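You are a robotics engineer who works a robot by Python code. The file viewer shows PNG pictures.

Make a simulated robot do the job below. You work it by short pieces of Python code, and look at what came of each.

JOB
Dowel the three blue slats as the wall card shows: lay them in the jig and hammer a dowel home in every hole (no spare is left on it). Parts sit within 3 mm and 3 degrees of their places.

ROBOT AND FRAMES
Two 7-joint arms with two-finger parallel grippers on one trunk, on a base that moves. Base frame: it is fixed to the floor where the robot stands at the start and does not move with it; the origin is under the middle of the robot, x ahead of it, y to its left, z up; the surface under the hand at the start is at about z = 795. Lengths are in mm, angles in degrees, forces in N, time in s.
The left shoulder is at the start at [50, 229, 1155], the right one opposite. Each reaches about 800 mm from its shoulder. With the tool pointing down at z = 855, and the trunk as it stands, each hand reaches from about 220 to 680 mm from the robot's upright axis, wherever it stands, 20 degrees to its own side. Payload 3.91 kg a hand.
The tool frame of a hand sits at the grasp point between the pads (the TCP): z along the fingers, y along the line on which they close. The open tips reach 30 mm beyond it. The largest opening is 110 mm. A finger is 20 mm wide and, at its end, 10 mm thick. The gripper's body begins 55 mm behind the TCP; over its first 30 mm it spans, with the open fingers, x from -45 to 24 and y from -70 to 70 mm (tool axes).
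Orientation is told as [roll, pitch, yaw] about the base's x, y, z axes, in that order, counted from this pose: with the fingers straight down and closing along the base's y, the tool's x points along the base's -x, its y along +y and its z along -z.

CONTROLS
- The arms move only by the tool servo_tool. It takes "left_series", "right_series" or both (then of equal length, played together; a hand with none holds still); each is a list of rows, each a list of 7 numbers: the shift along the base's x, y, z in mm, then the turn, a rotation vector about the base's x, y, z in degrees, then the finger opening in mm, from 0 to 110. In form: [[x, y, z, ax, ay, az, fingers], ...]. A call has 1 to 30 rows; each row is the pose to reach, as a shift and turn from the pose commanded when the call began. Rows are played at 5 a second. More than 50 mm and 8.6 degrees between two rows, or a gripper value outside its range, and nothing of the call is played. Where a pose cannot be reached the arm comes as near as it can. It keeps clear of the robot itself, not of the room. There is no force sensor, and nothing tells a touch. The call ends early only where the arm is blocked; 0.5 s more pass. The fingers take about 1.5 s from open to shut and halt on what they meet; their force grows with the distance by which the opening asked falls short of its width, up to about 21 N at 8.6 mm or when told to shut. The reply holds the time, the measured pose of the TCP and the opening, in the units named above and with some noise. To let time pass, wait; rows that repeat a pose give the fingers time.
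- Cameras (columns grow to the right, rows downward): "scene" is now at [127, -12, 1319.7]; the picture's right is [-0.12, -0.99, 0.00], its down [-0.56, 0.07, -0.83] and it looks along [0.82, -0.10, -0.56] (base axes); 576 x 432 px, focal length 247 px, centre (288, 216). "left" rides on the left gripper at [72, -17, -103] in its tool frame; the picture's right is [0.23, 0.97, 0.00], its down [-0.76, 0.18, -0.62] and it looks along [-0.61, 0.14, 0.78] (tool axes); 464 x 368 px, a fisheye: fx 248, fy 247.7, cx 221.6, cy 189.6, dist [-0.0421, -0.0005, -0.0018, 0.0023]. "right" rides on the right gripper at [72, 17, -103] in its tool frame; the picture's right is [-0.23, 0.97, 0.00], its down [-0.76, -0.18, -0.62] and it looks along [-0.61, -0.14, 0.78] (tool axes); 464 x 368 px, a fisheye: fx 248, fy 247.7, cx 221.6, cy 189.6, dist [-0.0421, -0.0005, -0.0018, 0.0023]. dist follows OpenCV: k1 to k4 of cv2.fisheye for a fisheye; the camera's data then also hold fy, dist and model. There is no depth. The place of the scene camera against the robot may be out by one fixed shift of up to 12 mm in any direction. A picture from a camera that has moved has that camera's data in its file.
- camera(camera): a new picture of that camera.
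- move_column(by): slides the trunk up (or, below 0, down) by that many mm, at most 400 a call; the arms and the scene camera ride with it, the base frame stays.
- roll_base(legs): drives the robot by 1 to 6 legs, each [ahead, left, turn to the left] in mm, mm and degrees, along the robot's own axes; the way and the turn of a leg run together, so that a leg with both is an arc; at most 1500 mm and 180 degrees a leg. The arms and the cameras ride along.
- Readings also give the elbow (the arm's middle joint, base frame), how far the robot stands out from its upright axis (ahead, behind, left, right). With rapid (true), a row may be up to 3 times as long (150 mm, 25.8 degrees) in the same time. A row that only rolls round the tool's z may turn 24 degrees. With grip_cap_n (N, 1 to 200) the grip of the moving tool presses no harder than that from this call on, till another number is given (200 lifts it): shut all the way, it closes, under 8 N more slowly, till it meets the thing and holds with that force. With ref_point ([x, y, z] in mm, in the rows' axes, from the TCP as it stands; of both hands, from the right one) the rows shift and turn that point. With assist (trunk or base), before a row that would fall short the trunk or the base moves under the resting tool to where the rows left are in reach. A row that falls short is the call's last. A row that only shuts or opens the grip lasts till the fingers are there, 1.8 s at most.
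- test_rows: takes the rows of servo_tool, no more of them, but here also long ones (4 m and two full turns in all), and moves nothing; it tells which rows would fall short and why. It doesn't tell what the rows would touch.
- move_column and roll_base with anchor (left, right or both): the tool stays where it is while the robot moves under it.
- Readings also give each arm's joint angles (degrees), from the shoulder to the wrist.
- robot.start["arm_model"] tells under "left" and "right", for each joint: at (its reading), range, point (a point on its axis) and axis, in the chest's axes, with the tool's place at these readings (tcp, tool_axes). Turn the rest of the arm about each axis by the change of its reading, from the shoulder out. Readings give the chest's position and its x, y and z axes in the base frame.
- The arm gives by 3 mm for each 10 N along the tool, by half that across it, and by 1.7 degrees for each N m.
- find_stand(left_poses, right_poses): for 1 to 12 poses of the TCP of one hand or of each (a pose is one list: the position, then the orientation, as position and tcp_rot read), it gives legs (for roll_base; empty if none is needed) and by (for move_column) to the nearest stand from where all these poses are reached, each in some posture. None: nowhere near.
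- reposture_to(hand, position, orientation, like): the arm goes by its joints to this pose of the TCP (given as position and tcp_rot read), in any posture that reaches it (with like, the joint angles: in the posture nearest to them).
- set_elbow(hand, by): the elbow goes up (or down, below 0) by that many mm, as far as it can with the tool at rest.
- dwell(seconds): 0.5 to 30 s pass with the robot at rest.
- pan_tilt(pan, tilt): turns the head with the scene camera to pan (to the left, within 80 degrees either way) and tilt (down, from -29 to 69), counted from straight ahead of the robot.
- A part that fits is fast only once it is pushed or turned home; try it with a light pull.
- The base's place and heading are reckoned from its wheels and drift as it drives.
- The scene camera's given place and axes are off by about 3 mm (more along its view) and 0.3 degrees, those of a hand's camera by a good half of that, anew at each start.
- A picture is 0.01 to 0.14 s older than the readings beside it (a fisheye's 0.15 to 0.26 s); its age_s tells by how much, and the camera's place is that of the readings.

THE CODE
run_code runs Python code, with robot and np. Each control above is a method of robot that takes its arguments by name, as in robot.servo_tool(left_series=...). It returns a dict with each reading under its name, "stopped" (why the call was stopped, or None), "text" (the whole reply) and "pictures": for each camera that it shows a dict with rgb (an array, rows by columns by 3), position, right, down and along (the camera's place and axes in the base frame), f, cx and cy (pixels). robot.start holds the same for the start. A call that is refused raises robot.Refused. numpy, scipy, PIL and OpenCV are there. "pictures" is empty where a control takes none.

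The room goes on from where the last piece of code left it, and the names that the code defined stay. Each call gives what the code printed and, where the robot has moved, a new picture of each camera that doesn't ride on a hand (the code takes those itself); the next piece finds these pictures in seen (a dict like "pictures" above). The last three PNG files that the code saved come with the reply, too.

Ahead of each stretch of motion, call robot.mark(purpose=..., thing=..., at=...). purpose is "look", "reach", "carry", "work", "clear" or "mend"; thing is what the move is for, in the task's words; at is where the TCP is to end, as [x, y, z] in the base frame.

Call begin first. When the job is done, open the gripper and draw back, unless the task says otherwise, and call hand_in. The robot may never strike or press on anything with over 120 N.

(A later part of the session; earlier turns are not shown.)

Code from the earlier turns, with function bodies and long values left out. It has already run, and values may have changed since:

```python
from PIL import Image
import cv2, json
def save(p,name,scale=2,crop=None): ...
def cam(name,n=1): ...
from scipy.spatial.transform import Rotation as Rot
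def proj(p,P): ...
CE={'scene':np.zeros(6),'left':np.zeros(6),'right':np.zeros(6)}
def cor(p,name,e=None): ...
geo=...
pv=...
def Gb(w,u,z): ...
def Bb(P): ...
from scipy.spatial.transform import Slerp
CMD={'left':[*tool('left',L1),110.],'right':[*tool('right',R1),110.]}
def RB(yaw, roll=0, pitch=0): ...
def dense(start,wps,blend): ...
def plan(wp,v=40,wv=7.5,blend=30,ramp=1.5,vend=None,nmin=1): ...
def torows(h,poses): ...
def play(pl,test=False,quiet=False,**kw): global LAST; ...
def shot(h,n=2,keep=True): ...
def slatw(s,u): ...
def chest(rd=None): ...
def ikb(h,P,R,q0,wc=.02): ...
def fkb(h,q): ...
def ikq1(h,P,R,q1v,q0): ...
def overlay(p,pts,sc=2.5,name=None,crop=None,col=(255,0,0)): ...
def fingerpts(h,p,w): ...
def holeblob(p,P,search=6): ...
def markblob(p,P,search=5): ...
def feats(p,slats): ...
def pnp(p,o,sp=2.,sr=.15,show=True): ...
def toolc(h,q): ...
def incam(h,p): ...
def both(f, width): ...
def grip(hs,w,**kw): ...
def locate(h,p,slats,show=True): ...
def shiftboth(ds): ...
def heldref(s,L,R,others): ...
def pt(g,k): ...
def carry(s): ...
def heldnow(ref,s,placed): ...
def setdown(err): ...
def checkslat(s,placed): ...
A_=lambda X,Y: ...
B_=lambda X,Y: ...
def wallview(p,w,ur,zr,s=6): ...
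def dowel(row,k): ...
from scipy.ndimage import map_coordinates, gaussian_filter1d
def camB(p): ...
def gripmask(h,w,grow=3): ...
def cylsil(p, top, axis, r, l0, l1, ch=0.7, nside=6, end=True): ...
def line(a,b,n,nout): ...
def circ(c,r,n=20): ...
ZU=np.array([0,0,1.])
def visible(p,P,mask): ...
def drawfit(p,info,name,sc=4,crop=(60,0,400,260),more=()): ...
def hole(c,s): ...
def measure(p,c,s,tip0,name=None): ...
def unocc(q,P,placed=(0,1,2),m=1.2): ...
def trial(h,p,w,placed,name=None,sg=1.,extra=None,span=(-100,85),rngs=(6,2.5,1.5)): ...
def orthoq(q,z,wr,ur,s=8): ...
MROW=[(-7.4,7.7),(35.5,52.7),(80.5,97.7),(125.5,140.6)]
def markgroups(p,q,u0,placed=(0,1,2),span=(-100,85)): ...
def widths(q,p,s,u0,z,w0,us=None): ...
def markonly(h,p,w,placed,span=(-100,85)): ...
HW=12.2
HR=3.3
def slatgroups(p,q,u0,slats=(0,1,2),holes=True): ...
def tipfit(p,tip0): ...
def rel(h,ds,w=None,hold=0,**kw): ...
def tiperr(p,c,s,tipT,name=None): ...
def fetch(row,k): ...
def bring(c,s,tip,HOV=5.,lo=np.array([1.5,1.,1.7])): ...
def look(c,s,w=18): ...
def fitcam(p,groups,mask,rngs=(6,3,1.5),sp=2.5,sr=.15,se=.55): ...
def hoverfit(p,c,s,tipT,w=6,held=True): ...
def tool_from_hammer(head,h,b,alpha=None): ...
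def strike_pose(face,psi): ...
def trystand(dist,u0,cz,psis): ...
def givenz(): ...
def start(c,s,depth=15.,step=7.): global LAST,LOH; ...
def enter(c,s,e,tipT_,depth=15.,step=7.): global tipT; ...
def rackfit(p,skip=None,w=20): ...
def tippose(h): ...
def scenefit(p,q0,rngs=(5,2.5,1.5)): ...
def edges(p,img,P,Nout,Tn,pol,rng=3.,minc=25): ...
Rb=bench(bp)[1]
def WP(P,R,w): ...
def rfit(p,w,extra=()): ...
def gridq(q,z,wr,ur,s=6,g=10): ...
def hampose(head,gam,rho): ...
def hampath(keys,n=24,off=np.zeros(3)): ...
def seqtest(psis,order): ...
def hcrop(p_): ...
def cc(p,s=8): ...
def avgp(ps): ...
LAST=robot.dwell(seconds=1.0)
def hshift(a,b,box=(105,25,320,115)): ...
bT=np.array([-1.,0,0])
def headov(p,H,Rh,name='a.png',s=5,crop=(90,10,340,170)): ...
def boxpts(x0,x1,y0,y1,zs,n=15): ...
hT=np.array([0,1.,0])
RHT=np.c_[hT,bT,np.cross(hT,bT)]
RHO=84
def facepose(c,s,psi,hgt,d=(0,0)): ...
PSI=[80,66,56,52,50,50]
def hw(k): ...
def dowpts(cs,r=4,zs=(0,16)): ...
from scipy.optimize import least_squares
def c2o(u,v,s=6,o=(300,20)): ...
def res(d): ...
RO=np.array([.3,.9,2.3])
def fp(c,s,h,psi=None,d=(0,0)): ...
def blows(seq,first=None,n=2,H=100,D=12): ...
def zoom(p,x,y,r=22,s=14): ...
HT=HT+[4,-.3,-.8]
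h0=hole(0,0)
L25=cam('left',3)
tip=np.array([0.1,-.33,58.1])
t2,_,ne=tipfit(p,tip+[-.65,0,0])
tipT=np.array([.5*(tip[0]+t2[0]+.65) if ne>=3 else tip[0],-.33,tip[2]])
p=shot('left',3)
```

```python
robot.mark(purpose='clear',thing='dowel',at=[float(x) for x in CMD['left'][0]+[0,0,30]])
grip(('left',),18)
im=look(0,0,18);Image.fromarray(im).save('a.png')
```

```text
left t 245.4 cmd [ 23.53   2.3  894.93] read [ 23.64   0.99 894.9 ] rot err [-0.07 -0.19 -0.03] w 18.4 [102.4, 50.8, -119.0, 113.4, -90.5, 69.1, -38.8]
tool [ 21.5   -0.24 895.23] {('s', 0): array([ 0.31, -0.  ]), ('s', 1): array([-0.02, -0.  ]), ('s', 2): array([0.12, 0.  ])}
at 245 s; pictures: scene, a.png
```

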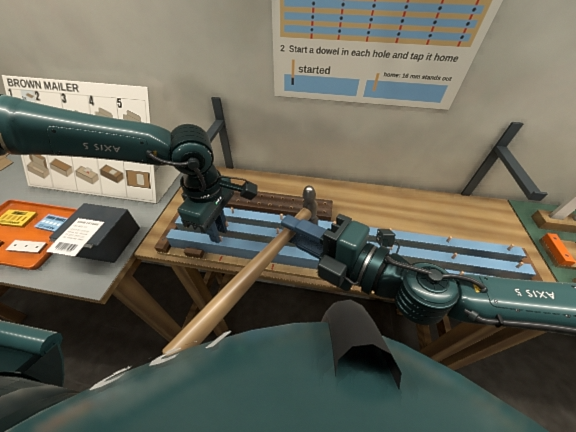

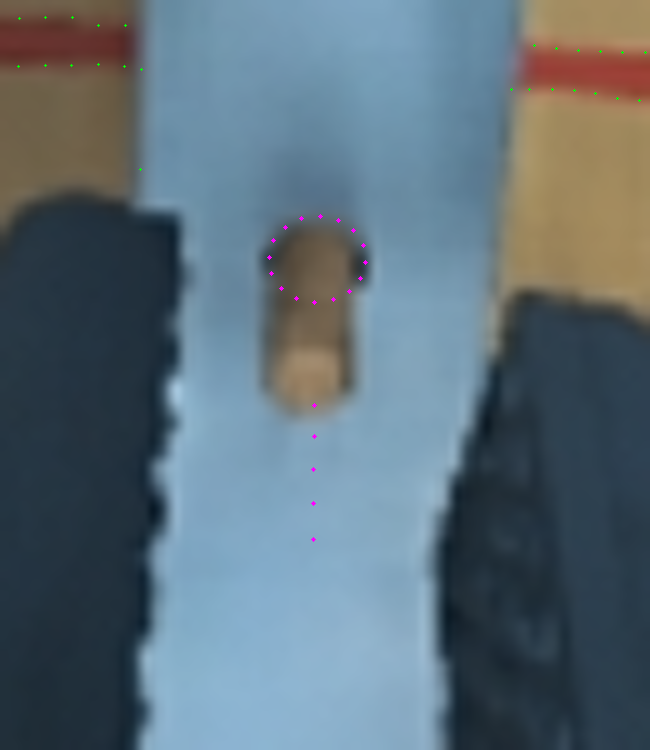

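```python
LPARK=np.array([15,160,985.])
robot.mark(purpose='carry',thing='hammer',at=[float(x) for x in fp(0,0,100)[0]])
c0=Bb(CMD['left'][0])
pl=plan({'left':[WP(c0+[0,0,35],RB(90),18),WP([18,90,965],RB(90),18),WP(LPARK,RB(90),18)],'right':[fp(1,0,72,psi=65,d=(0,-62)),fp(0,0,90,psi=73,d=(0,-90)),fp(0,0,100)]},v=42,blend=25)
for h in pl: pl[h]+=[pl[h][-1]]
for a_,b_ in zip(pl['left'],pl['right']): print(np.round(Bb(a_[0])),np.round(Bb(b_[0]+b_[1]@HT)))
play(pl)
R26=cam('right',3)
headov(R26,HT,RHT,'b.png',crop=(90,0,464,170),s=3.5)
```

```text
[ 24.   2. 908.] [  24. -188.  988.]
[ 22.  19. 936.] [  24. -162.  992.]
[ 20.  54. 951.] [  24. -123. 1000.]
[ 18.  89. 964.] [  23.  -85. 1006.]
[ 17. 121. 974.] [  23.  -44. 1011.]
[ 15. 149. 982.] [  23.   -7. 1015.]
[ 15. 160. 985.] [  23.    7. 1017.]
[ 15. 160. 985.] [  23.    7. 1017.]
left t 247.2 cmd [ 15. 160. 985.] read [ 13.33 158.37 985.9 ] rot err [-0.16 -0.15 -0.03] w 18.4 [117.5, 75.9, -117.1, 110.1, -84.0, 87.2, -67.1]
right t 247.2 cmd [ -35.11   -0.04 1017.74] read [ -35.16    2.26 1017.9 ] rot err [-0.47  0.17 -0.06] w 23.4 [75.8, 9.2, -98.0, 106.5, -13.0, -18.5, -1.5]
at 247 s; pictures: scene, b.png
```

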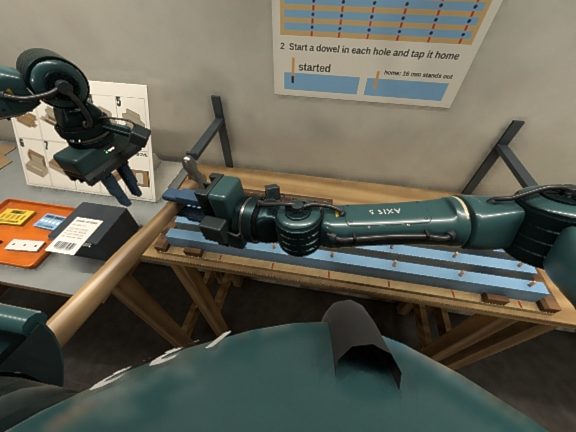

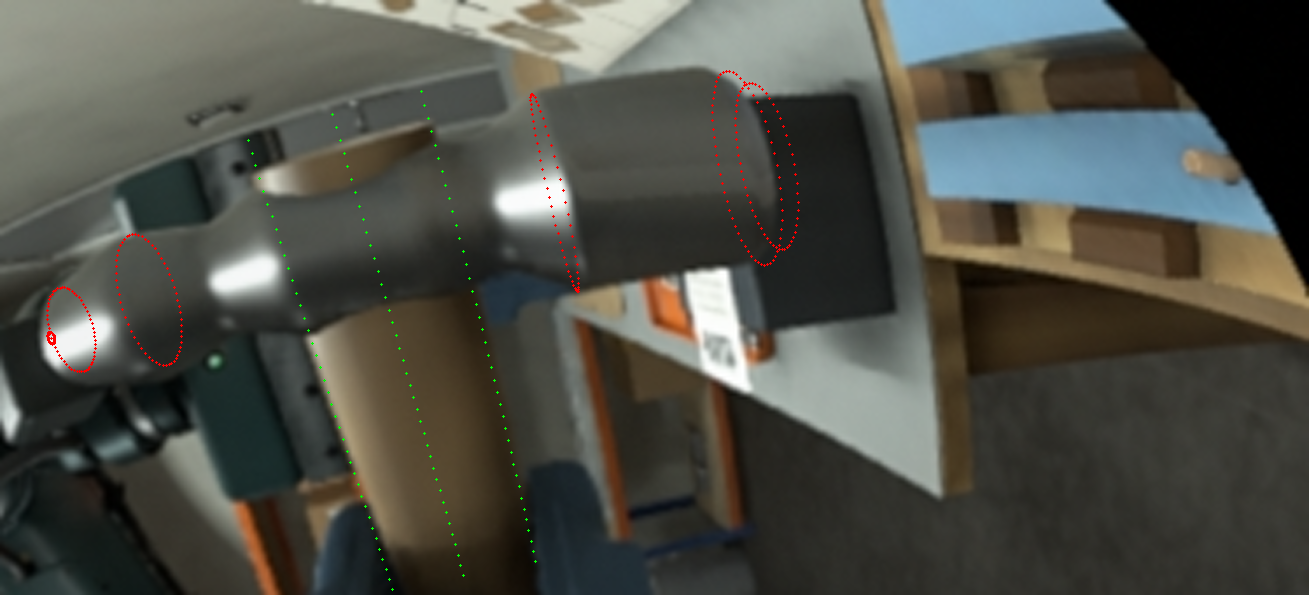

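```python
robot.mark(purpose='work',thing='dowel',at=[float(x) for x in fp(0,0,0)[0]])
t0=LAST['time_s']
play({'right':[fp(0,0,-36),fp(0,0,-8),fp(0,0,60),fp(0,0,100),fp(0,0,100)]},rapid=True)
print('dur',LAST['time_s']-t0)
R27=cam('right',3)
headov(R27,HT,RHT,'b.png',crop=(90,0,464,170),s=3.5)
Image.fromarray(np.hstack([zoom(R26,430,46,30,10),zoom(R27,430,46,30,10)])).save('a.png')
def hsh(a,b):
    A=cv2.cvtColor(a['rgb'],cv2.COLOR_RGB2GRAY).astype(np.float32);B=cv2.cvtColor(b['rgb'],cv2.COLOR_RGB2GRAY).astype(np.float32);out=[]
    for (x,y,r) in [(160,79,10),(241,57,10),(190,86,12)]:
        T=A[y-r:y+r,x-r:x+r];M=np.array([[1,0,x-r],[0,1,y-r]],np.float32)
        try: cc_,M=cv2.findTransformECC(T,B,M,cv2.MOTION_TRANSLATION,(3,100,1e-6),None,3);out.append(M[:,2]-[x-r,y-r])
        except Exception: out.append([np.nan]*2)
    return np.round(out,2)
print(hsh(R26,R27))
```

```text
right t 248.6 cmd [ -35.11   -0.04 1017.74] read [ -38.54    2.99 1016.9 ] rot err [-0.15  0.16  0.04] w 23.3 [76.2, 8.9, -99.2, 106.4, -16.9, -18.9, 2.8]
dur 1.4000000000000057
[[  nan   nan]
 [  nan   nan]
 [ 1.44 -9.23]]
at 249 s; pictures: scene, b.png, a.png
```

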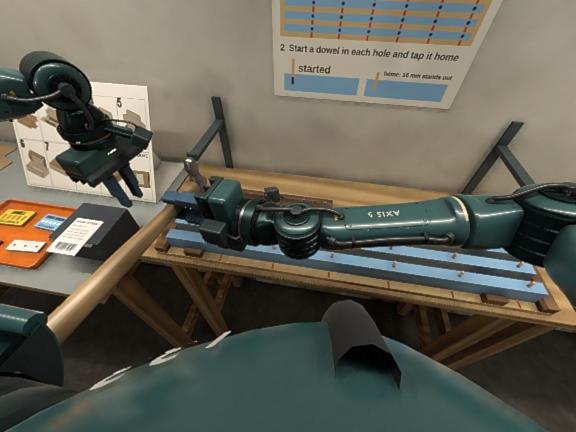

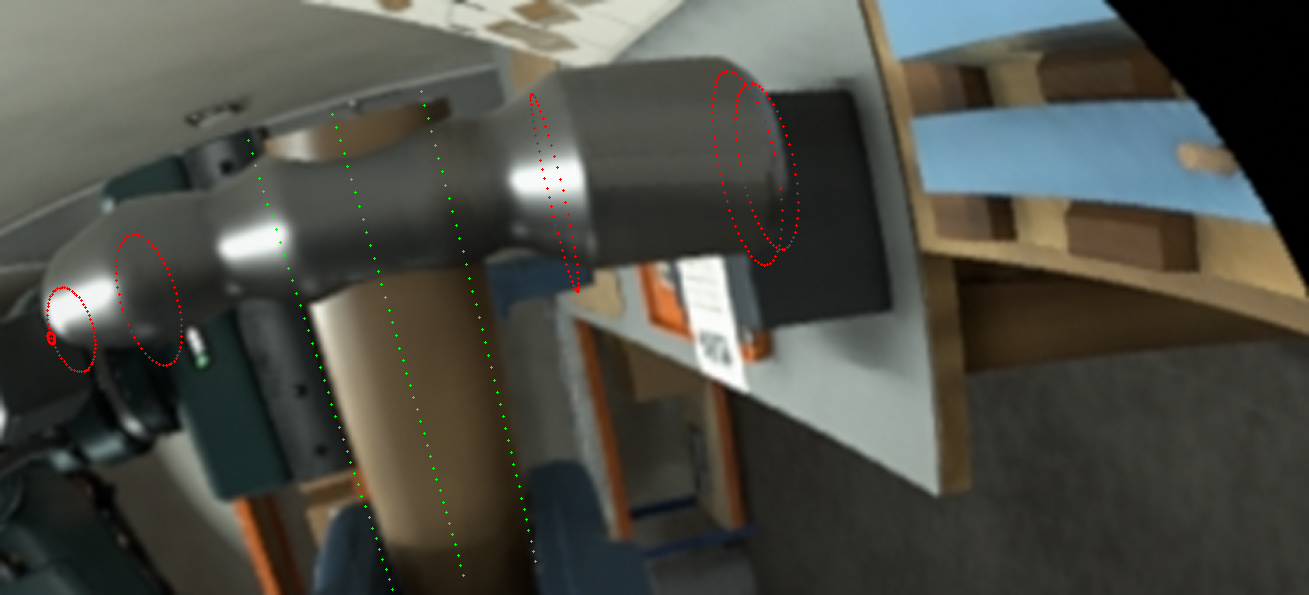

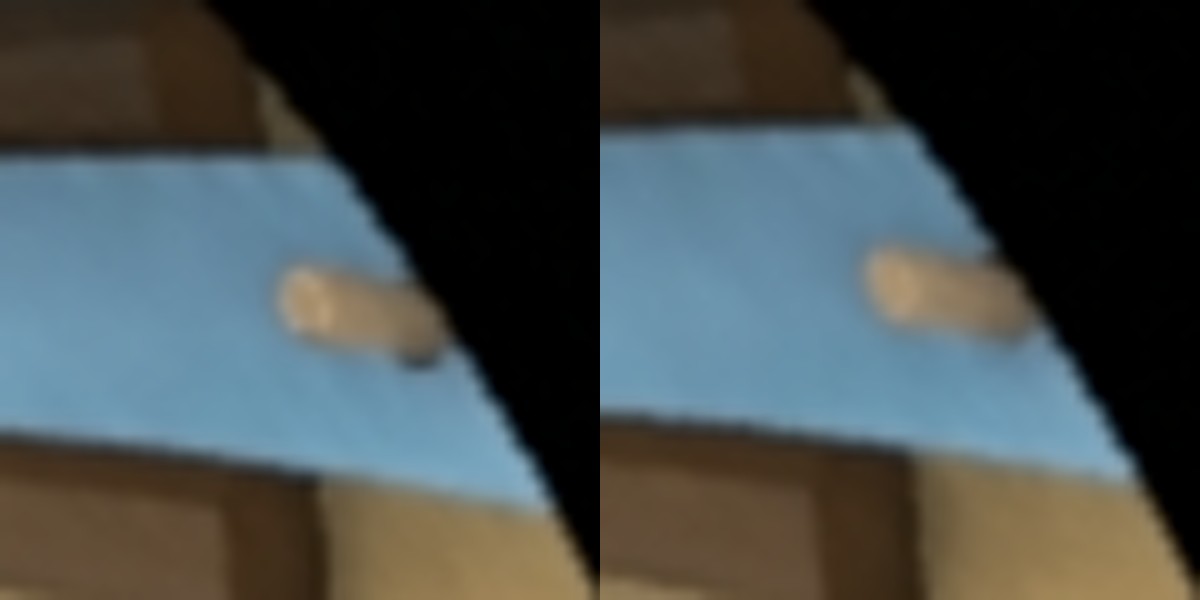

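```python
LO=np.array([2.3,2.2,.1])
a=fp(1,0,80,psi=65,d=(0,-72))
robot.mark(purpose='reach',thing='dowel (light pull to try it)',at=[float(x) for x in Gb(*(h0+[0,0,34]))])
pl=plan({'right':[fp(0,0,90,psi=72,d=(0,-120)),a,a],'left':[WP(h0+LO+[0,35,105],RB(90),18),WP(h0+LO+[0,0,72],RB(90),18),WP(h0+LO+[0,0,52],RB(90),16)]},v=40,blend=22)
for h in pl: pl[h]+=[pl[h][-1]]
play(pl)
im=look(0,0,16);Image.fromarray(im).save('b.png')
```

```text
right t 250.4 cmd [ -33.37 -181.12  997.74] read [ -34.91 -177.08  997.  ] rot err [-0.19  0.25  0.24] w 23.3 [67.5, 42.9, -99.0, 132.3, -27.0, -26.5, 1.4]
left t 250.4 cmd [ 23.53   2.3  897.23] read [ 24.1    1.28 895.7 ] rot err [ 0.07  0.19 -0.03] w 15.7 [102.7, 50.6, -118.8, 113.1, -89.8, 69.6, -39.0]
tool [ 22.93  -0.27 897.99] {('s', 0): array([0.57, 0.  ]), ('s', 1): array([-0.01,  0.  ]), ('s', 2): array([-0.19, -0.  ])}
at 250 s; pictures: scene, b.png
```

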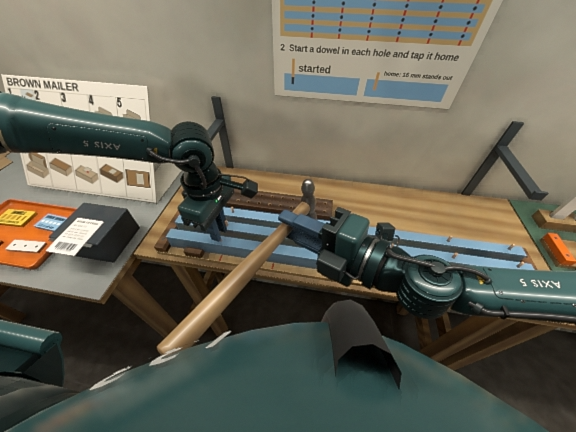

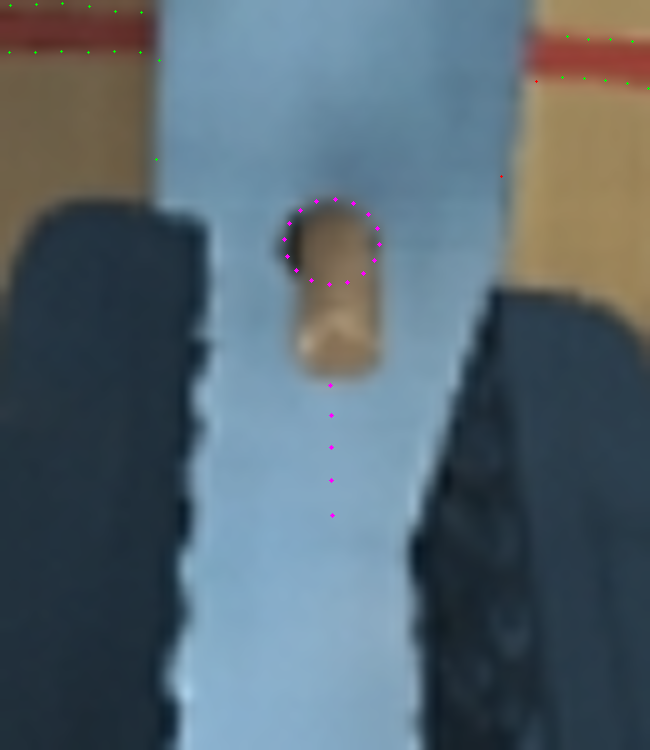

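```python
robot.mark(purpose='work',thing='dowel (light pull)',at=[float(x) for x in Gb(*(h0+[0,0,37]))])
rel('left',[(-1,.3,-9),(-1.3,.3,-15),(-1.3,.3,-18)],w=12,quiet=True)
grip(('left',),0)
Lb1=cam('left',3)
rel('left',[(0,0,1.5),(0,0,3)],hold=2)
Lb2=cam('left',3)
for p in(Lb1,Lb2):
    q,info=hoverfit(p,0,0,tipT,w=6,held=False);print(toolc('left',q)[0],info['sh'].get(('s',0)))
Image.fromarray(np.hstack([cv2.resize(p['rgb'][70:200,150:290],None,fx=6,fy=6,interpolation=cv2.INTER_CUBIC) for p in(Lb1,Lb2)])).save('a.png')
```

```text
left t 251.9 cmd [ 22.23   2.6  879.23] read [ 23.3    1.75 879.2 ] rot err [-0.38  0.14 -0.03] w 4.5 [100.4, 50.7, -119.5, 112.8, -91.9, 67.4, -38.7]
left t 252.8 cmd [ 22.23   2.6  882.23] read [ 23.06   2.01 880.3 ] rot err [-0.38  0.14 -0.03] w 4.5 [100.8, 50.9, -119.3, 113.0, -91.6, 67.8, -38.9]
[ 20.71   0.11 877.98] [-0. -0. -0.]
[ 21.03   0.91 880.99] [ 0.02 -0.   -0.  ]
at 253 s; pictures: scene, a.png
```

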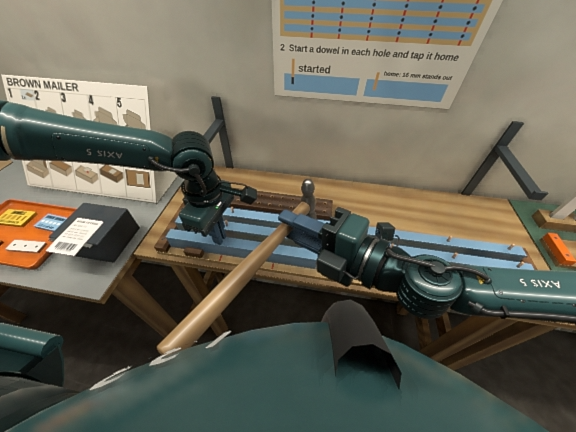

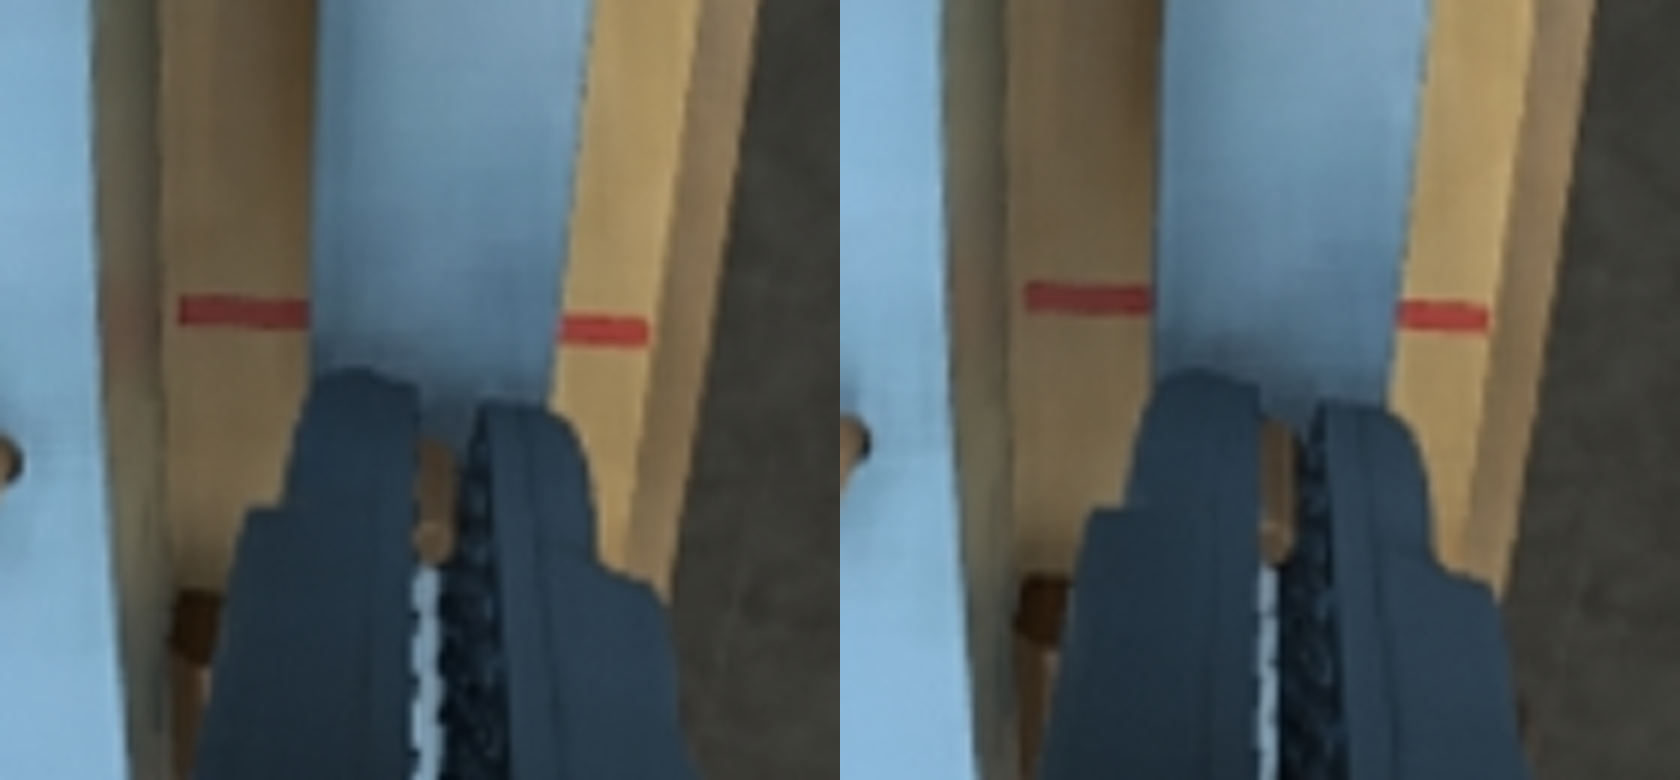

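```python
robot.mark(purpose='clear',thing='dowel',at=[float(x) for x in Gb(10,185,1060)])
rel('left',[(0,0,-2.4)],quiet=True)
grip(('left',),18,quiet=True)
HT=HT+[4.5,1.6,0]
c0=Bb(CMD['left'][0])
robot.mark(purpose='carry',thing='hammer',at=[float(x) for x in fp(0,0,75)[0]])
pl=plan({'left':[WP(c0+[0,0,48],RB(90),18),WP([16,110,985],RB(90),30),WP([5,200,1060],RB(90),45)],'right':[fp(1,0,80,psi=65,d=(0,-66)),fp(0,0,78,psi=73,d=(0,-85)),fp(0,0,75)]},v=42,blend=25)
for h in pl: pl[h]+=[pl[h][-1]]
for a_,b_ in zip(pl['left'],pl['right']): print(np.round(Bb(a_[0])),np.round(Bb(b_[0]+b_[1]@HT)))
play(pl)
R28=cam('right',3)
def setham(x,y,z,az):
    global HT,hT,bT,RHT
    a=np.radians(az);HT=np.array([x,y,z],float);bT=np.array([-np.cos(a),-np.sin(a),0]);hT=np.array([-np.sin(a),np.cos(a),0]);RHT=np.c_[hT,bT,np.cross(hT,bT)]
print(HT);setham(*HT,2.)
headov(R28,HT,RHT,'b.png',crop=(90,0,464,170),s=3.5)
```

```text
[ 22.   3. 892.] [  27. -189.  996.]
[ 22.   9. 926.] [  25. -178.  996.]
[ 20.  39. 947.] [  24. -148.  996.]
[ 18.  72. 965.] [  24. -115.  996.]
[ 16. 105. 983.] [ 23. -83. 995.]
[  13.  135. 1006.] [ 23. -55. 994.]
[   9.  164. 1030.] [ 23. -28. 993.]
[   6.  190. 1052.] [ 23.  -3. 992.]
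[   5.  200. 1060.] [ 23.   7. 992.]
[   5.  200. 1060.] [ 23.   7. 992.]
left t 256.6 cmd [   5.  200. 1060.] read [   6.26  199.27 1060.5 ] rot err [-0.42 -0.27 -0.12] w 45.2 [127.0, 79.0, -113.6, 104.5, -80.0, 100.3, -74.5]
right t 256.6 cmd [-39.52   0.91 994.33] read [-40.52   3.86 994.  ] rot err [-0.41  0.04 -0.36] w 23.3 [72.4, 8.9, -99.2, 105.6, -19.1, -19.1, 1.1]
[60.11  0.67 16.48]
at 257 s; pictures: scene, b.png
```

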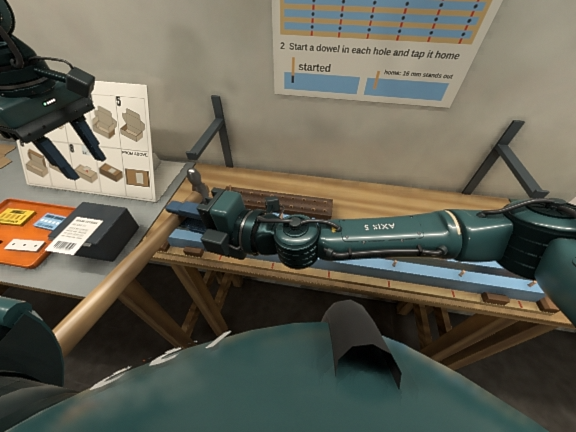

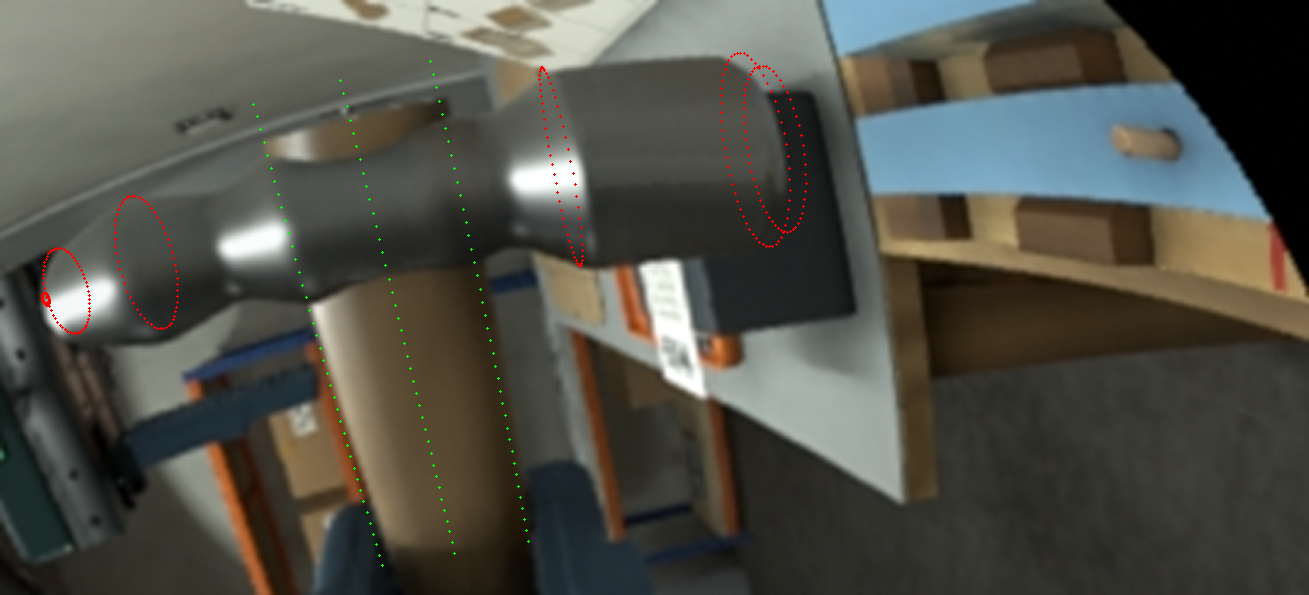

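```python
setham(59.6,1.0,16.2,2.);FL=53.5
order=[(0,0)]+[(c,s) for c in range(1,6) for s in((0,1,2) if c%2 else(2,1,0))]
def tst(seq):
    rows=[]
    for c,s in seq:
        if s!=1: rows+=[fp(c,s,85),fp(c,s,-10)] if len(rows)<28 else []
    print(robot.test_rows(right_series=torows('right',rows))['text'])
    for c,s in seq:
        P,R,_=fp(c,s,0);Pb=Bb(P);Rr=Rb.T@R;bt=Pb+Rr@(HT+295*bT)
        # nearest other dowel to the gripper's body in plan
        best=99
        for c2 in range(6):
            for s2 in range(3):
                l=Rr.T@(hole(c2,s2)+[0,0,16]-(Pb-RO));best=min(best,np.hypot(max(abs(l[0])-24,0),max(abs(l[2]+78)-23,0))-3)
        print((c,s),'tcp',np.round(Pb),'butt rel',np.round(bt[:2]-[-385,-220]),'body clear',round(best))
tst(order)
print(robot.start['arm_model']['right'])
```

```text
every row is in reach
(0, 0) tcp [-39.   1. 917.] butt rel [117. 278.] body clear 52
(1, 0) tcp [ -37. -108.  917.] butt rel [139. 222.] body clear 76
(1, 1) tcp [   8. -108.  917.] butt rel [185. 223.] body clear 44
(1, 2) tcp [  53. -108.  917.] butt rel [229. 223.] body clear 31
(2, 2) tcp [  56. -225.  917.] butt rel [255. 140.] body clear 18
(2, 1) tcp [  12. -225.  917.] butt rel [211. 140.] body clear 43
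(2, 0) tcp [ -34. -225.  917.] butt rel [165. 140.] body clear 76
(3, 0) tcp [ -32. -351.  917.] butt rel [178.  27.] body clear 76
(3, 1) tcp [  14. -350.  917.] butt rel [223.  28.] body clear 40
(3, 2) tcp [  58. -350.  917.] butt rel [268.  27.] body clear 13
(4, 2) tcp [  59. -480.  917.] butt rel [274. -96.] body clear 11
(4, 1) tcp [  14. -480.  917.] butt rel [230. -96.] body clear 39
(4, 0) tcp [ -31. -480.  917.] butt rel [185. -96.] body clear 76
(5, 0) tcp [ -31. -609.  917.] butt rel [ 185. -226.] body clear 76
(5, 1) tcp [  14. -609.  917.] butt rel [ 230. -225.] body clear 39
(5, 2) tcp [  59. -609.  917.] butt rel [ 274. -225.] body clear 11
{'at': [-10.41, 129.48, 29.9, 107.94, -48.42, 91.04, -147.4], 'range': [[-66.0, 170.0], [-23.0, 147.0], [-147.0, 147.0], [2.0, 144.0], [-164.0, 164.0], [-115.0, 115.0], [-172.0, 172.0]], 'point': [[50.0, -164.6, 0.0], [50.0, -229.0, 0.0], [60.7, -300.8, 58.2], [104.1, -461.9, 198.3], [192.7, -422.9, 213.3], [364.5, -312.9, 217.1], [364.5, -312.9, 162.1]], 'axis': [[0.0, -1.0, 0.0], [-0.9835, 0.0, 0.1807], [0.1149, -0.7718, 0.6254], [-0.3694, 0.5512, 0.7481], [0.8419, 0.5393, 0.0184], [-0.5394, 0.8421, 0.0003], [0.0, 0.0004, -1.0]], 'slides': [False, False, False, False, False, False, False], 'tcp': [364.5, -312.8, 27.1], 'tool_axes': [[-1.0, -0.0007, 0.0], [-0.0007, 1.0, 0.0004], [0.0, 0.0004, -1.0]]}
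at 257 s; pictures: scene
```

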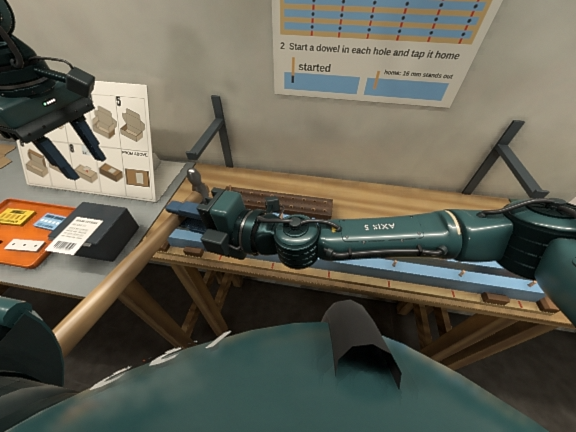

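```python
def midp(a,b): return ((a[0]+b[0])/2,Slerp([0,1],Rot.from_matrix([a[1],b[1]]))([.5])[0].as_matrix(),0)
def blows(seq,nxt,n=2,H=80,D=10.5):
    rows=[]
    for i,(c,s) in enumerate(seq):
        k=n[i] if isinstance(n,list) else n
        for j in range(k):
            rows+=[fp(c,s,-D),fp(c,s,-D)]
            if j<k-1: rows+=[fp(c,s,H)]
        nx=seq[i+1] if i+1<len(seq) else nxt
        rows+=[fp(c,s,50)]
        if nx is None: continue
        if nx[0]!=c: rows+=[midp(fp(c,s,H-5),fp(*nx,H-5))]
        rows+=[fp(*nx,H),fp(*nx,H)]
    return rows
def hcheck(c,s,h=80,name='b.png'):
    p=cam('right',3);headov(p,HT,RHT,name,crop=(90,0,464,200),s=3.4)
    qr=rfit(p,23.2);qr=qr[0] if isinstance(qr,tuple) else qr
    Pt,Rt=toolc('right',qr);print('face-dowel',Pt+Rt@(HT+FL*hT)-hole(c,s)-[0,0,16.2+h],'elbow',Bb(LAST['right_elbow']))
    return p,qr
rows=blows([(0,0)],(1,0),n=1)
robot.mark(purpose='work',thing='dowels',at=[float(x) for x in fp(1,2,0)[0]])
play({'right':rows},rapid=True)
R29,R29q=hcheck(1,0)
```

```text
right t 258.3 cmd [ -37.15 -108.25  997.26] read [ -37.68 -106.81  996.4 ] rot err [-0.22  0.02 -0.18] w 23.0 [70.0, 27.1, -101.0, 125.2, -23.3, -34.7, -1.5]
face-dowel [ 0.53  1.09 -0.86] elbow [ -77.22 -575.36 1055.4 ]
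at 258 s; pictures: scene, b.png
```

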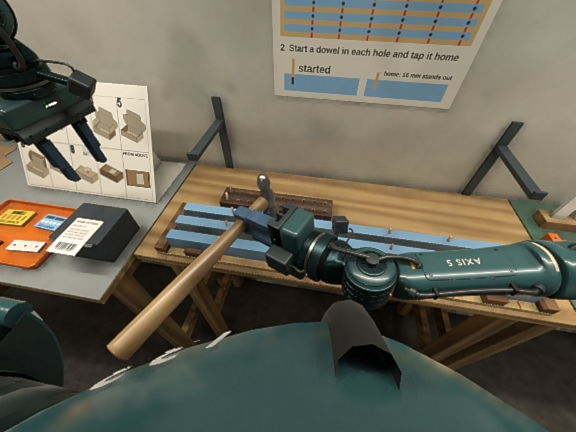

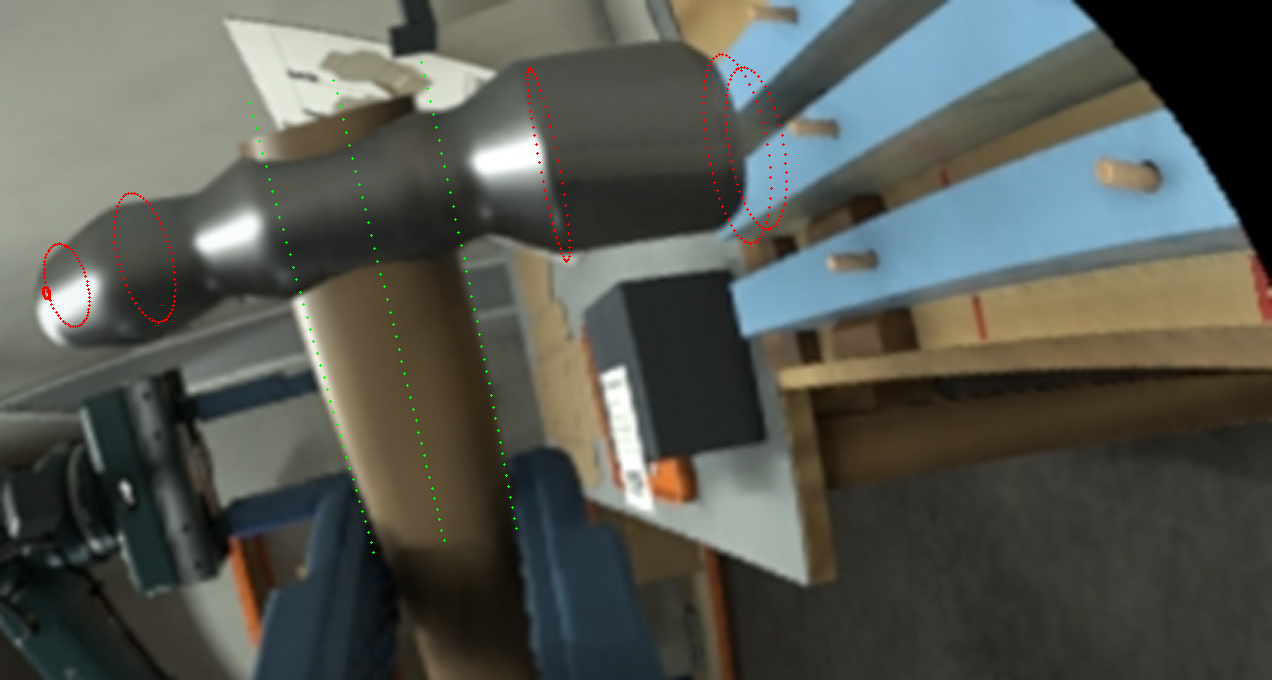

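```python
PROF=np.array([(53.8,0),(53.8,11.5),(50.5,15),(44,15),(38,15),(32,15),(27,15),(22,12.3),(17,9.7),(-20,8),(-27,9.5),(-33,10.7),(-40,9.3),(-46,7),(-50,3.6),(-51.5,0)],float)
def hampts(x):
    H=x[:3];Rh=Rot.from_rotvec(np.radians(x[3:6])).as_matrix()@np.array([[0,-1,0],[1,0,0],[0,0,1.]])
    return H,Rh
def hamsil(q,x,prof=None):
    H,Rh=hampts(x);C=Rh.T@(q['position']-H);P=[];N=[]
    pr=PROF if prof is None else prof
    for (t0,r0),(t1,r1) in zip(pr[:-1],pr[1:]):
        if t0==17 or abs(t1-t0)<1e-6: continue
        for a in(.25,.5,.75):
            t=t0+a*(t1-t0);r=r0+a*(r1-r0);k=(r1-r0)/(t1-t0);D=np.hypot(C[1],C[2]);cs=(r+k*(C[0]-t))/D
            if abs(cs)>=1: continue
            for sg in(-1,1):
                ph=np.arctan2(C[2],C[1])+sg*np.arccos(cs);n=np.array([-k,np.cos(ph),np.sin(ph)]);P.append([t,r*n[1],r*n[2]]);N.append(n/np.linalg.norm(n))
    for da in(-.6,-.3,0,.3,.6):
        ph=np.arctan2(C[2],C[1])+da;P.append([pr[1,0],pr[1,1]*np.cos(ph),pr[1,1]*np.sin(ph)]);N.append([1,.1*np.cos(ph),.1*np.sin(ph)])
    P.append([pr[-1,0],0,0]);N.append([-1,0,0])
    return np.array(P),np.array(N,float)
def hamfit(p,x0,name=None):
    q=incam('right',p);im=cv2.GaussianBlur(p['rgb'].astype(np.float32),(0,0),.6);x=np.array(x0,float)
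    for rng in(7,4,2.5,2):
        P,N=hamsil(q,x);H,Rh=hampts(x);u=proj(q,H+P@Rh.T);n=proj(q,H+(P+.3*N)@Rh.T)-u;n/=np.linalg.norm(n,axis=1)[:,None]
        ss=np.arange(-rng,rng+.01,.25);S=u[:,None]+ss[None,:,None]*n[:,None]
        V=lambda d:np.stack([map_coordinates(im[...,k],[(S+d*n[:,None])[...,1],(S+d*n[:,None])[...,0]],order=1) for k in range(3)],-1)
        g=np.linalg.norm(V(.7)-V(-.7),axis=-1)*np.exp(-.5*(ss/rng)**2);i=g.argmax(1);ok=(g.max(1)>10)&(i>0)&(i<len(ss)-1);tg=S[np.arange(len(u)),i]
        def res(y):
            H,Rh=hampts(y);return np.r_[((proj(q,H+P@Rh.T)-tg)*n).sum(1)[ok]/.6,(y[3:]-x0[3:])/[5,.3,3],(y[2]-x0[2])/4]
        f=least_squares(res,x,loss='cauchy');x=f.x
    if name:
        s=4;o=cv2.resize(p['rgb'][0:130,90:340],None,fx=s,fy=s,interpolation=cv2.INTER_CUBIC).copy();H,Rh=hampts(x)
        for a in proj(q,H+P@Rh.T): cv2.circle(o,(int((a[0]-90+.5)*s),int((a[1]+.5)*s)),2,(255,0,0),-1)
        if isinstance(name,str): Image.fromarray(o).save(name)
        else: name.append(o)
    return x,int(ok.sum())
ims=[]
for nm,x0 in [('R22',[51.6,-.9,17.3,0,0,0]),('R24',[55.6,-.9,16.5,0,0,0]),('R28',[59.6,1,16.2,0,0,2]),('R29',[60.3,-1,16.2,0,0,0])]:
    print(nm,hamfit(globals()[nm],np.array(x0,float),ims))
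Image.fromarray(np.vstack([np.hstack(ims[:2]),np.hstack(ims[2:])])).save('a.png')
```

```text
R22 (array([52.47, -0.35, 16.78,  1.71, -0.01,  0.35]), 64)
R24 (array([55.61, -1.1 , 15.47,  3.58, -0.01, -0.52]), 66)
R28 (array([59.  ,  1.43, 16.29,  4.39, -0.01,  1.79]), 66)
R29 (array([59.5 , -0.45, 15.82,  4.54, -0.01, -0.54]), 76)
Traceback (most recent call last):
  File "code119", line 38, in <module>
    Image.fromarray(np.vstack([np.hstack(ims[:2]),np.hstack(ims[2:])])).save('a.png')
                               ~~~~~~~~~^^^^^^^^^
ValueError: need at least one array to concatenate
at 258 s; pictures: none, as the robot has not moved
```

```python
RHT0=np.array([[0,-1,0],[1,0,0],[0,0,1.]])
def sethx(x):
    global HX,HT,hT,bT,RHT,FACE
    HX=np.array(x,float);HT,Rh=hampts(HX);hT=Rh[:,0];bT=Rh[:,1];RHT=Rh;FACE=HT+53.8*hT
def fp(c,s,h,psi=None,d=(0,0),rho=None):
    g=np.radians(-270+(PSI[c] if psi is None else psi));r_=np.radians(RHO if rho is None else rho);b=np.array([np.cos(g),np.sin(g),0]);hh=np.cross(ZU,b)*np.cos(r_)-ZU*np.sin(r_)
    R=np.c_[hh,b,np.cross(hh,b)]@RHT0.T
    return WP(hole(c,s)+[d[0],d[1],16+h]+RO-R@FACE,R,0)
def hcheck(c,s,h=80,name='b.png'):
    p=cam('right',3);x,n=hamfit(p,HX,'c.png');print('hammer in hand',x,n,'w',LAST['right_width']);sethx(x)
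    qr=rfit(p,23.2);qr=qr[0] if isinstance(qr,tuple) else qr
    Pt,Rt=toolc('right',qr);print('face-dowel',Pt+Rt@FACE-hole(c,s)-[0,0,16.2+h],'cmd-true',Bb(CMD['right'][0])-Pt,'elbow',Bb(LAST['right_elbow']))
    overlay(qr,dowpts([(i,j) for i in range(c+1) for j in range(3)],r=3,zs=(16,)),sc=3,name=name,crop=(180,0,464,260))
    return p,qr
sethx([59.5,-.45,15.8,4.5,0,-.5]);RO=np.array([0.,0,2.8])
rows=[fp(1,0,80)]+blows([(1,0),(1,1),(1,2)],(2,2));print(len(rows))
robot.mark(purpose='work',thing='dowels',at=[float(x) for x in fp(1,2,0)[0]])
t0=LAST['time_s'];play({'right':rows},rapid=True);print('dur',LAST['time_s']-t0,len(rows)*.2)
R30,R30q=hcheck(2,2)
```

```text
26
right t 264.2 cmd [  53.66 -228.78  998.92] read [  50.04 -224.43  995.2 ] rot err [ 0.07 -0.07  0.14] w 22.9 [63.8, 48.0, -89.9, 123.1, -25.7, -19.9, 2.5]
dur 5.899999999999977 5.2
hammer in hand [62.28 -0.42 13.7   4.3  -0.02 -0.68] 76 w 22.9
face-dowel [-2.3  -2.82 -2.09] cmd-true [ 3.42 -0.37  4.69] elbow [-143.65 -666.69 1057.2 ]
at 264 s; pictures: scene, c.png, b.png
```

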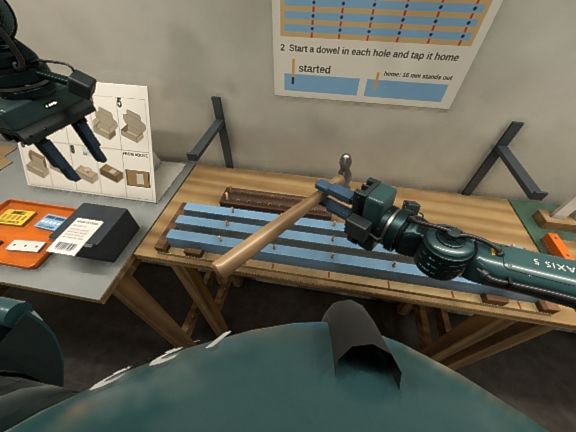

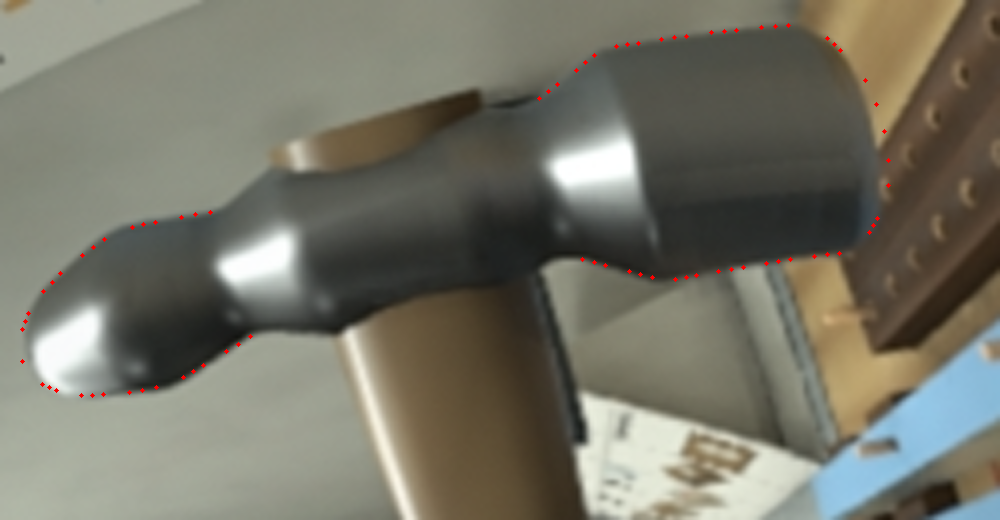

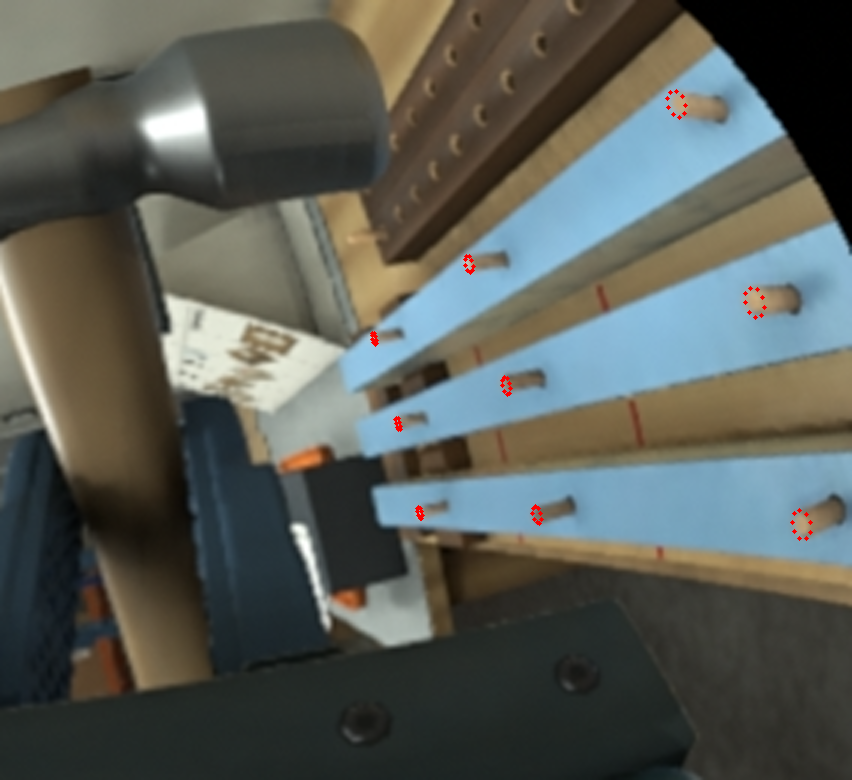

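```python
RO=np.array([1.3,0,2.8])
rows=[fp(2,2,80)]+blows([(2,2),(2,1),(2,0)],(3,0))
robot.mark(purpose='work',thing='dowels',at=[float(x) for x in fp(2,0,0)[0]])
t0=LAST['time_s'];play({'right':rows},rapid=True);print('dur',LAST['time_s']-t0,len(rows)*.2)
R31,R31q=hcheck(3,0)
S31=cam('scene',3);q2=camB(cor(S31,'scene',CE['scene']+pv[3]));Pt,Rt=toolc('right',R31q)
overlay(q2,[Pt+Rt@(HT+t*bT) for t in range(0,300,15)]+[Pt+Rt@(HT+t*hT) for t in range(-50,56,15)],sc=3,name='a.png',crop=(230,150,576,400));
```

```text
right t 270.5 cmd [ -34.21 -350.65  998.72] read [ -31.61 -352.95  998.8 ] rot err [-0.07 -0.07  0.04] w 22.8 [16.0, 77.7, -48.5, 140.9, -57.2, -9.0, 25.4]
dur 6.300000000000011 5.2
hammer in hand [64.91 -0.56 13.06  4.36 -0.05 -0.79] 75 w 22.8
face-dowel [ 4.9  -6.    1.79] cmd-true [-1.67  3.94  1.11] elbow [-311.21 -748.74 1080.1 ]
at 270 s; pictures: scene, c.png, b.png, a.png
```

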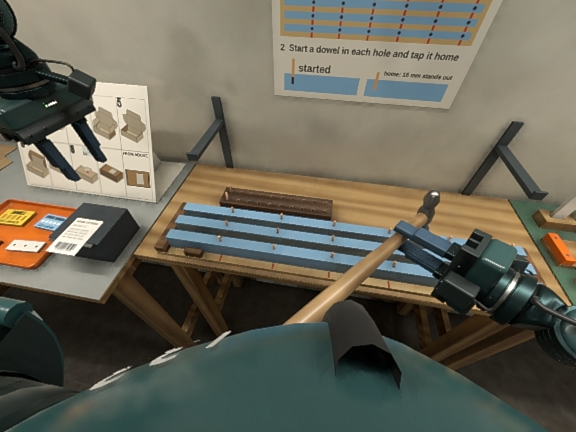

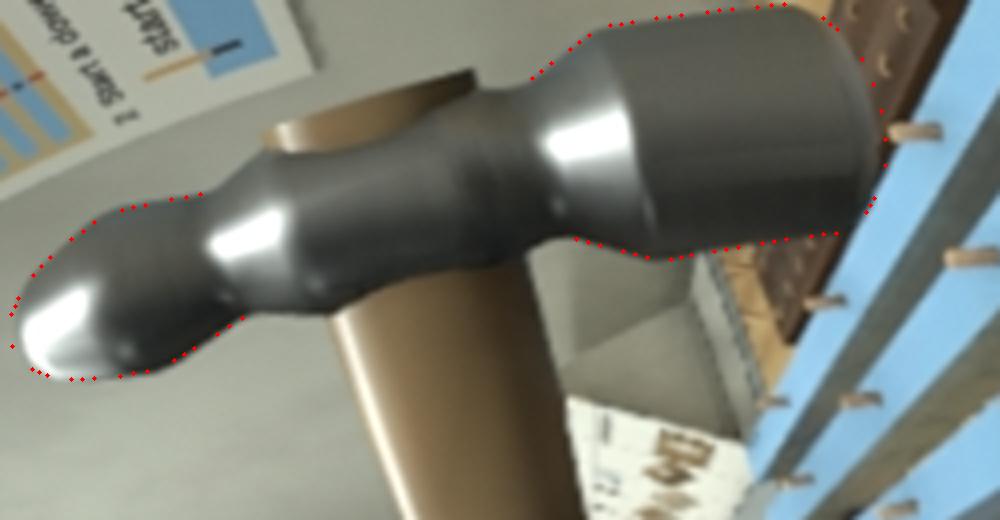

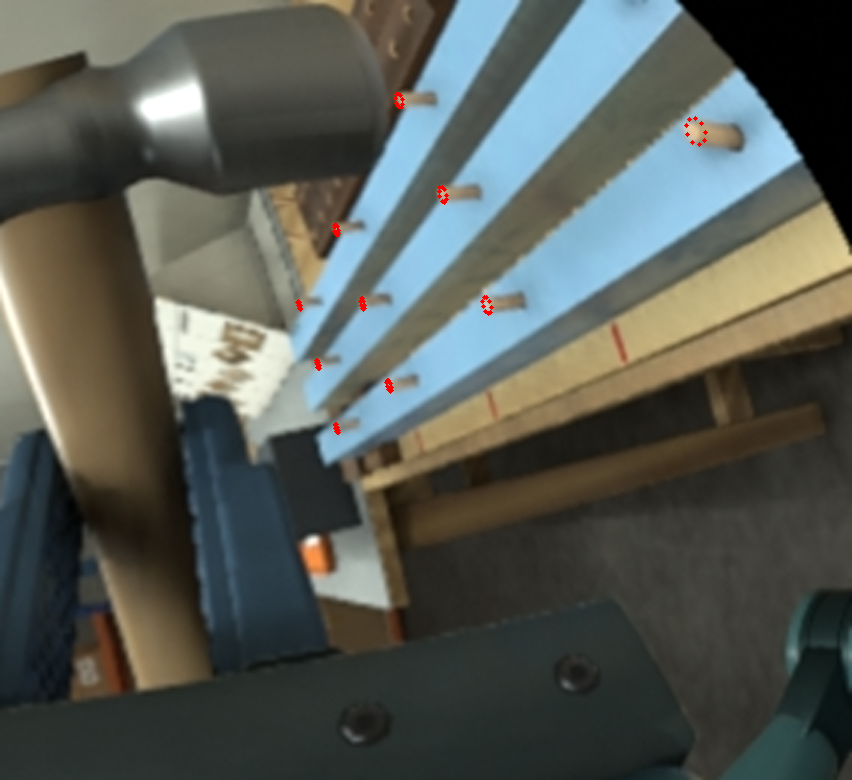

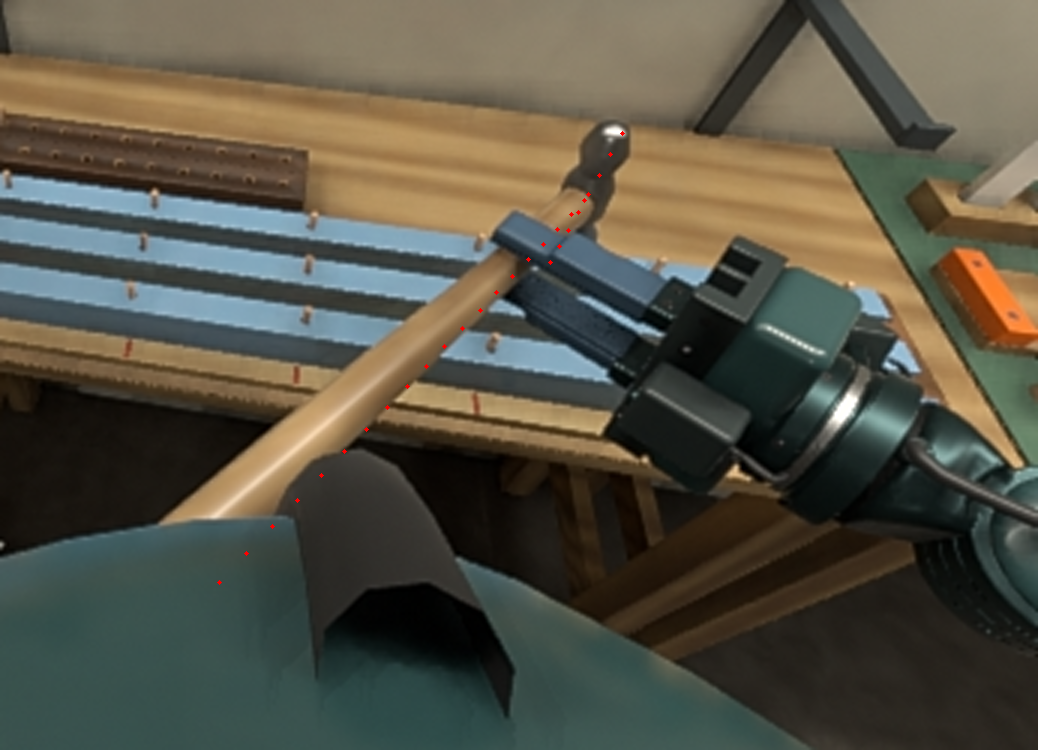

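```python
RO=np.array([0.,1.5,2.5])
robot.mark(purpose='work',thing='dowels',at=[float(x) for x in fp(3,0,0)[0]])
play({'right':[fp(3,0,72),fp(3,0,-10.5),fp(3,0,-10.5)]},rapid=True)
p=cam('right',3);x,n=hamfit(p,HX);H_,Rh_=hampts(x)
qr=rfit(p,23.2);qr=qr[0] if isinstance(qr,tuple) else qr
Pt,Rt=toolc('right',qr);print(x,'face-dowel',Pt+Rt@(H_+53.8*Rh_[:,0])-hole(3,0)-[0,0,16.2],'cmd-true',Bb(CMD['right'][0])-Pt,'elbow',Bb(LAST['right_elbow']))
save(p,'a.png',4,(200,0,464,200))
```

```text
right t 271.7 cmd [ -37.31 -347.02  907.72] read [ -35.29 -347.61  911.4 ] rot err [-0.52 -1.96  0.05] w 23.0 [7.9, 67.5, -53.8, 128.7, -108.7, -12.6, 60.7]
[65.1  -2.38 12.65  4.32 -0.07 -2.26] face-dowel [ 5.22 -1.08 -2.21] cmd-true [-2.32  1.21 -1.83] elbow [-315.67 -729.62 1022.8 ]
at 272 s; pictures: scene, a.png
```

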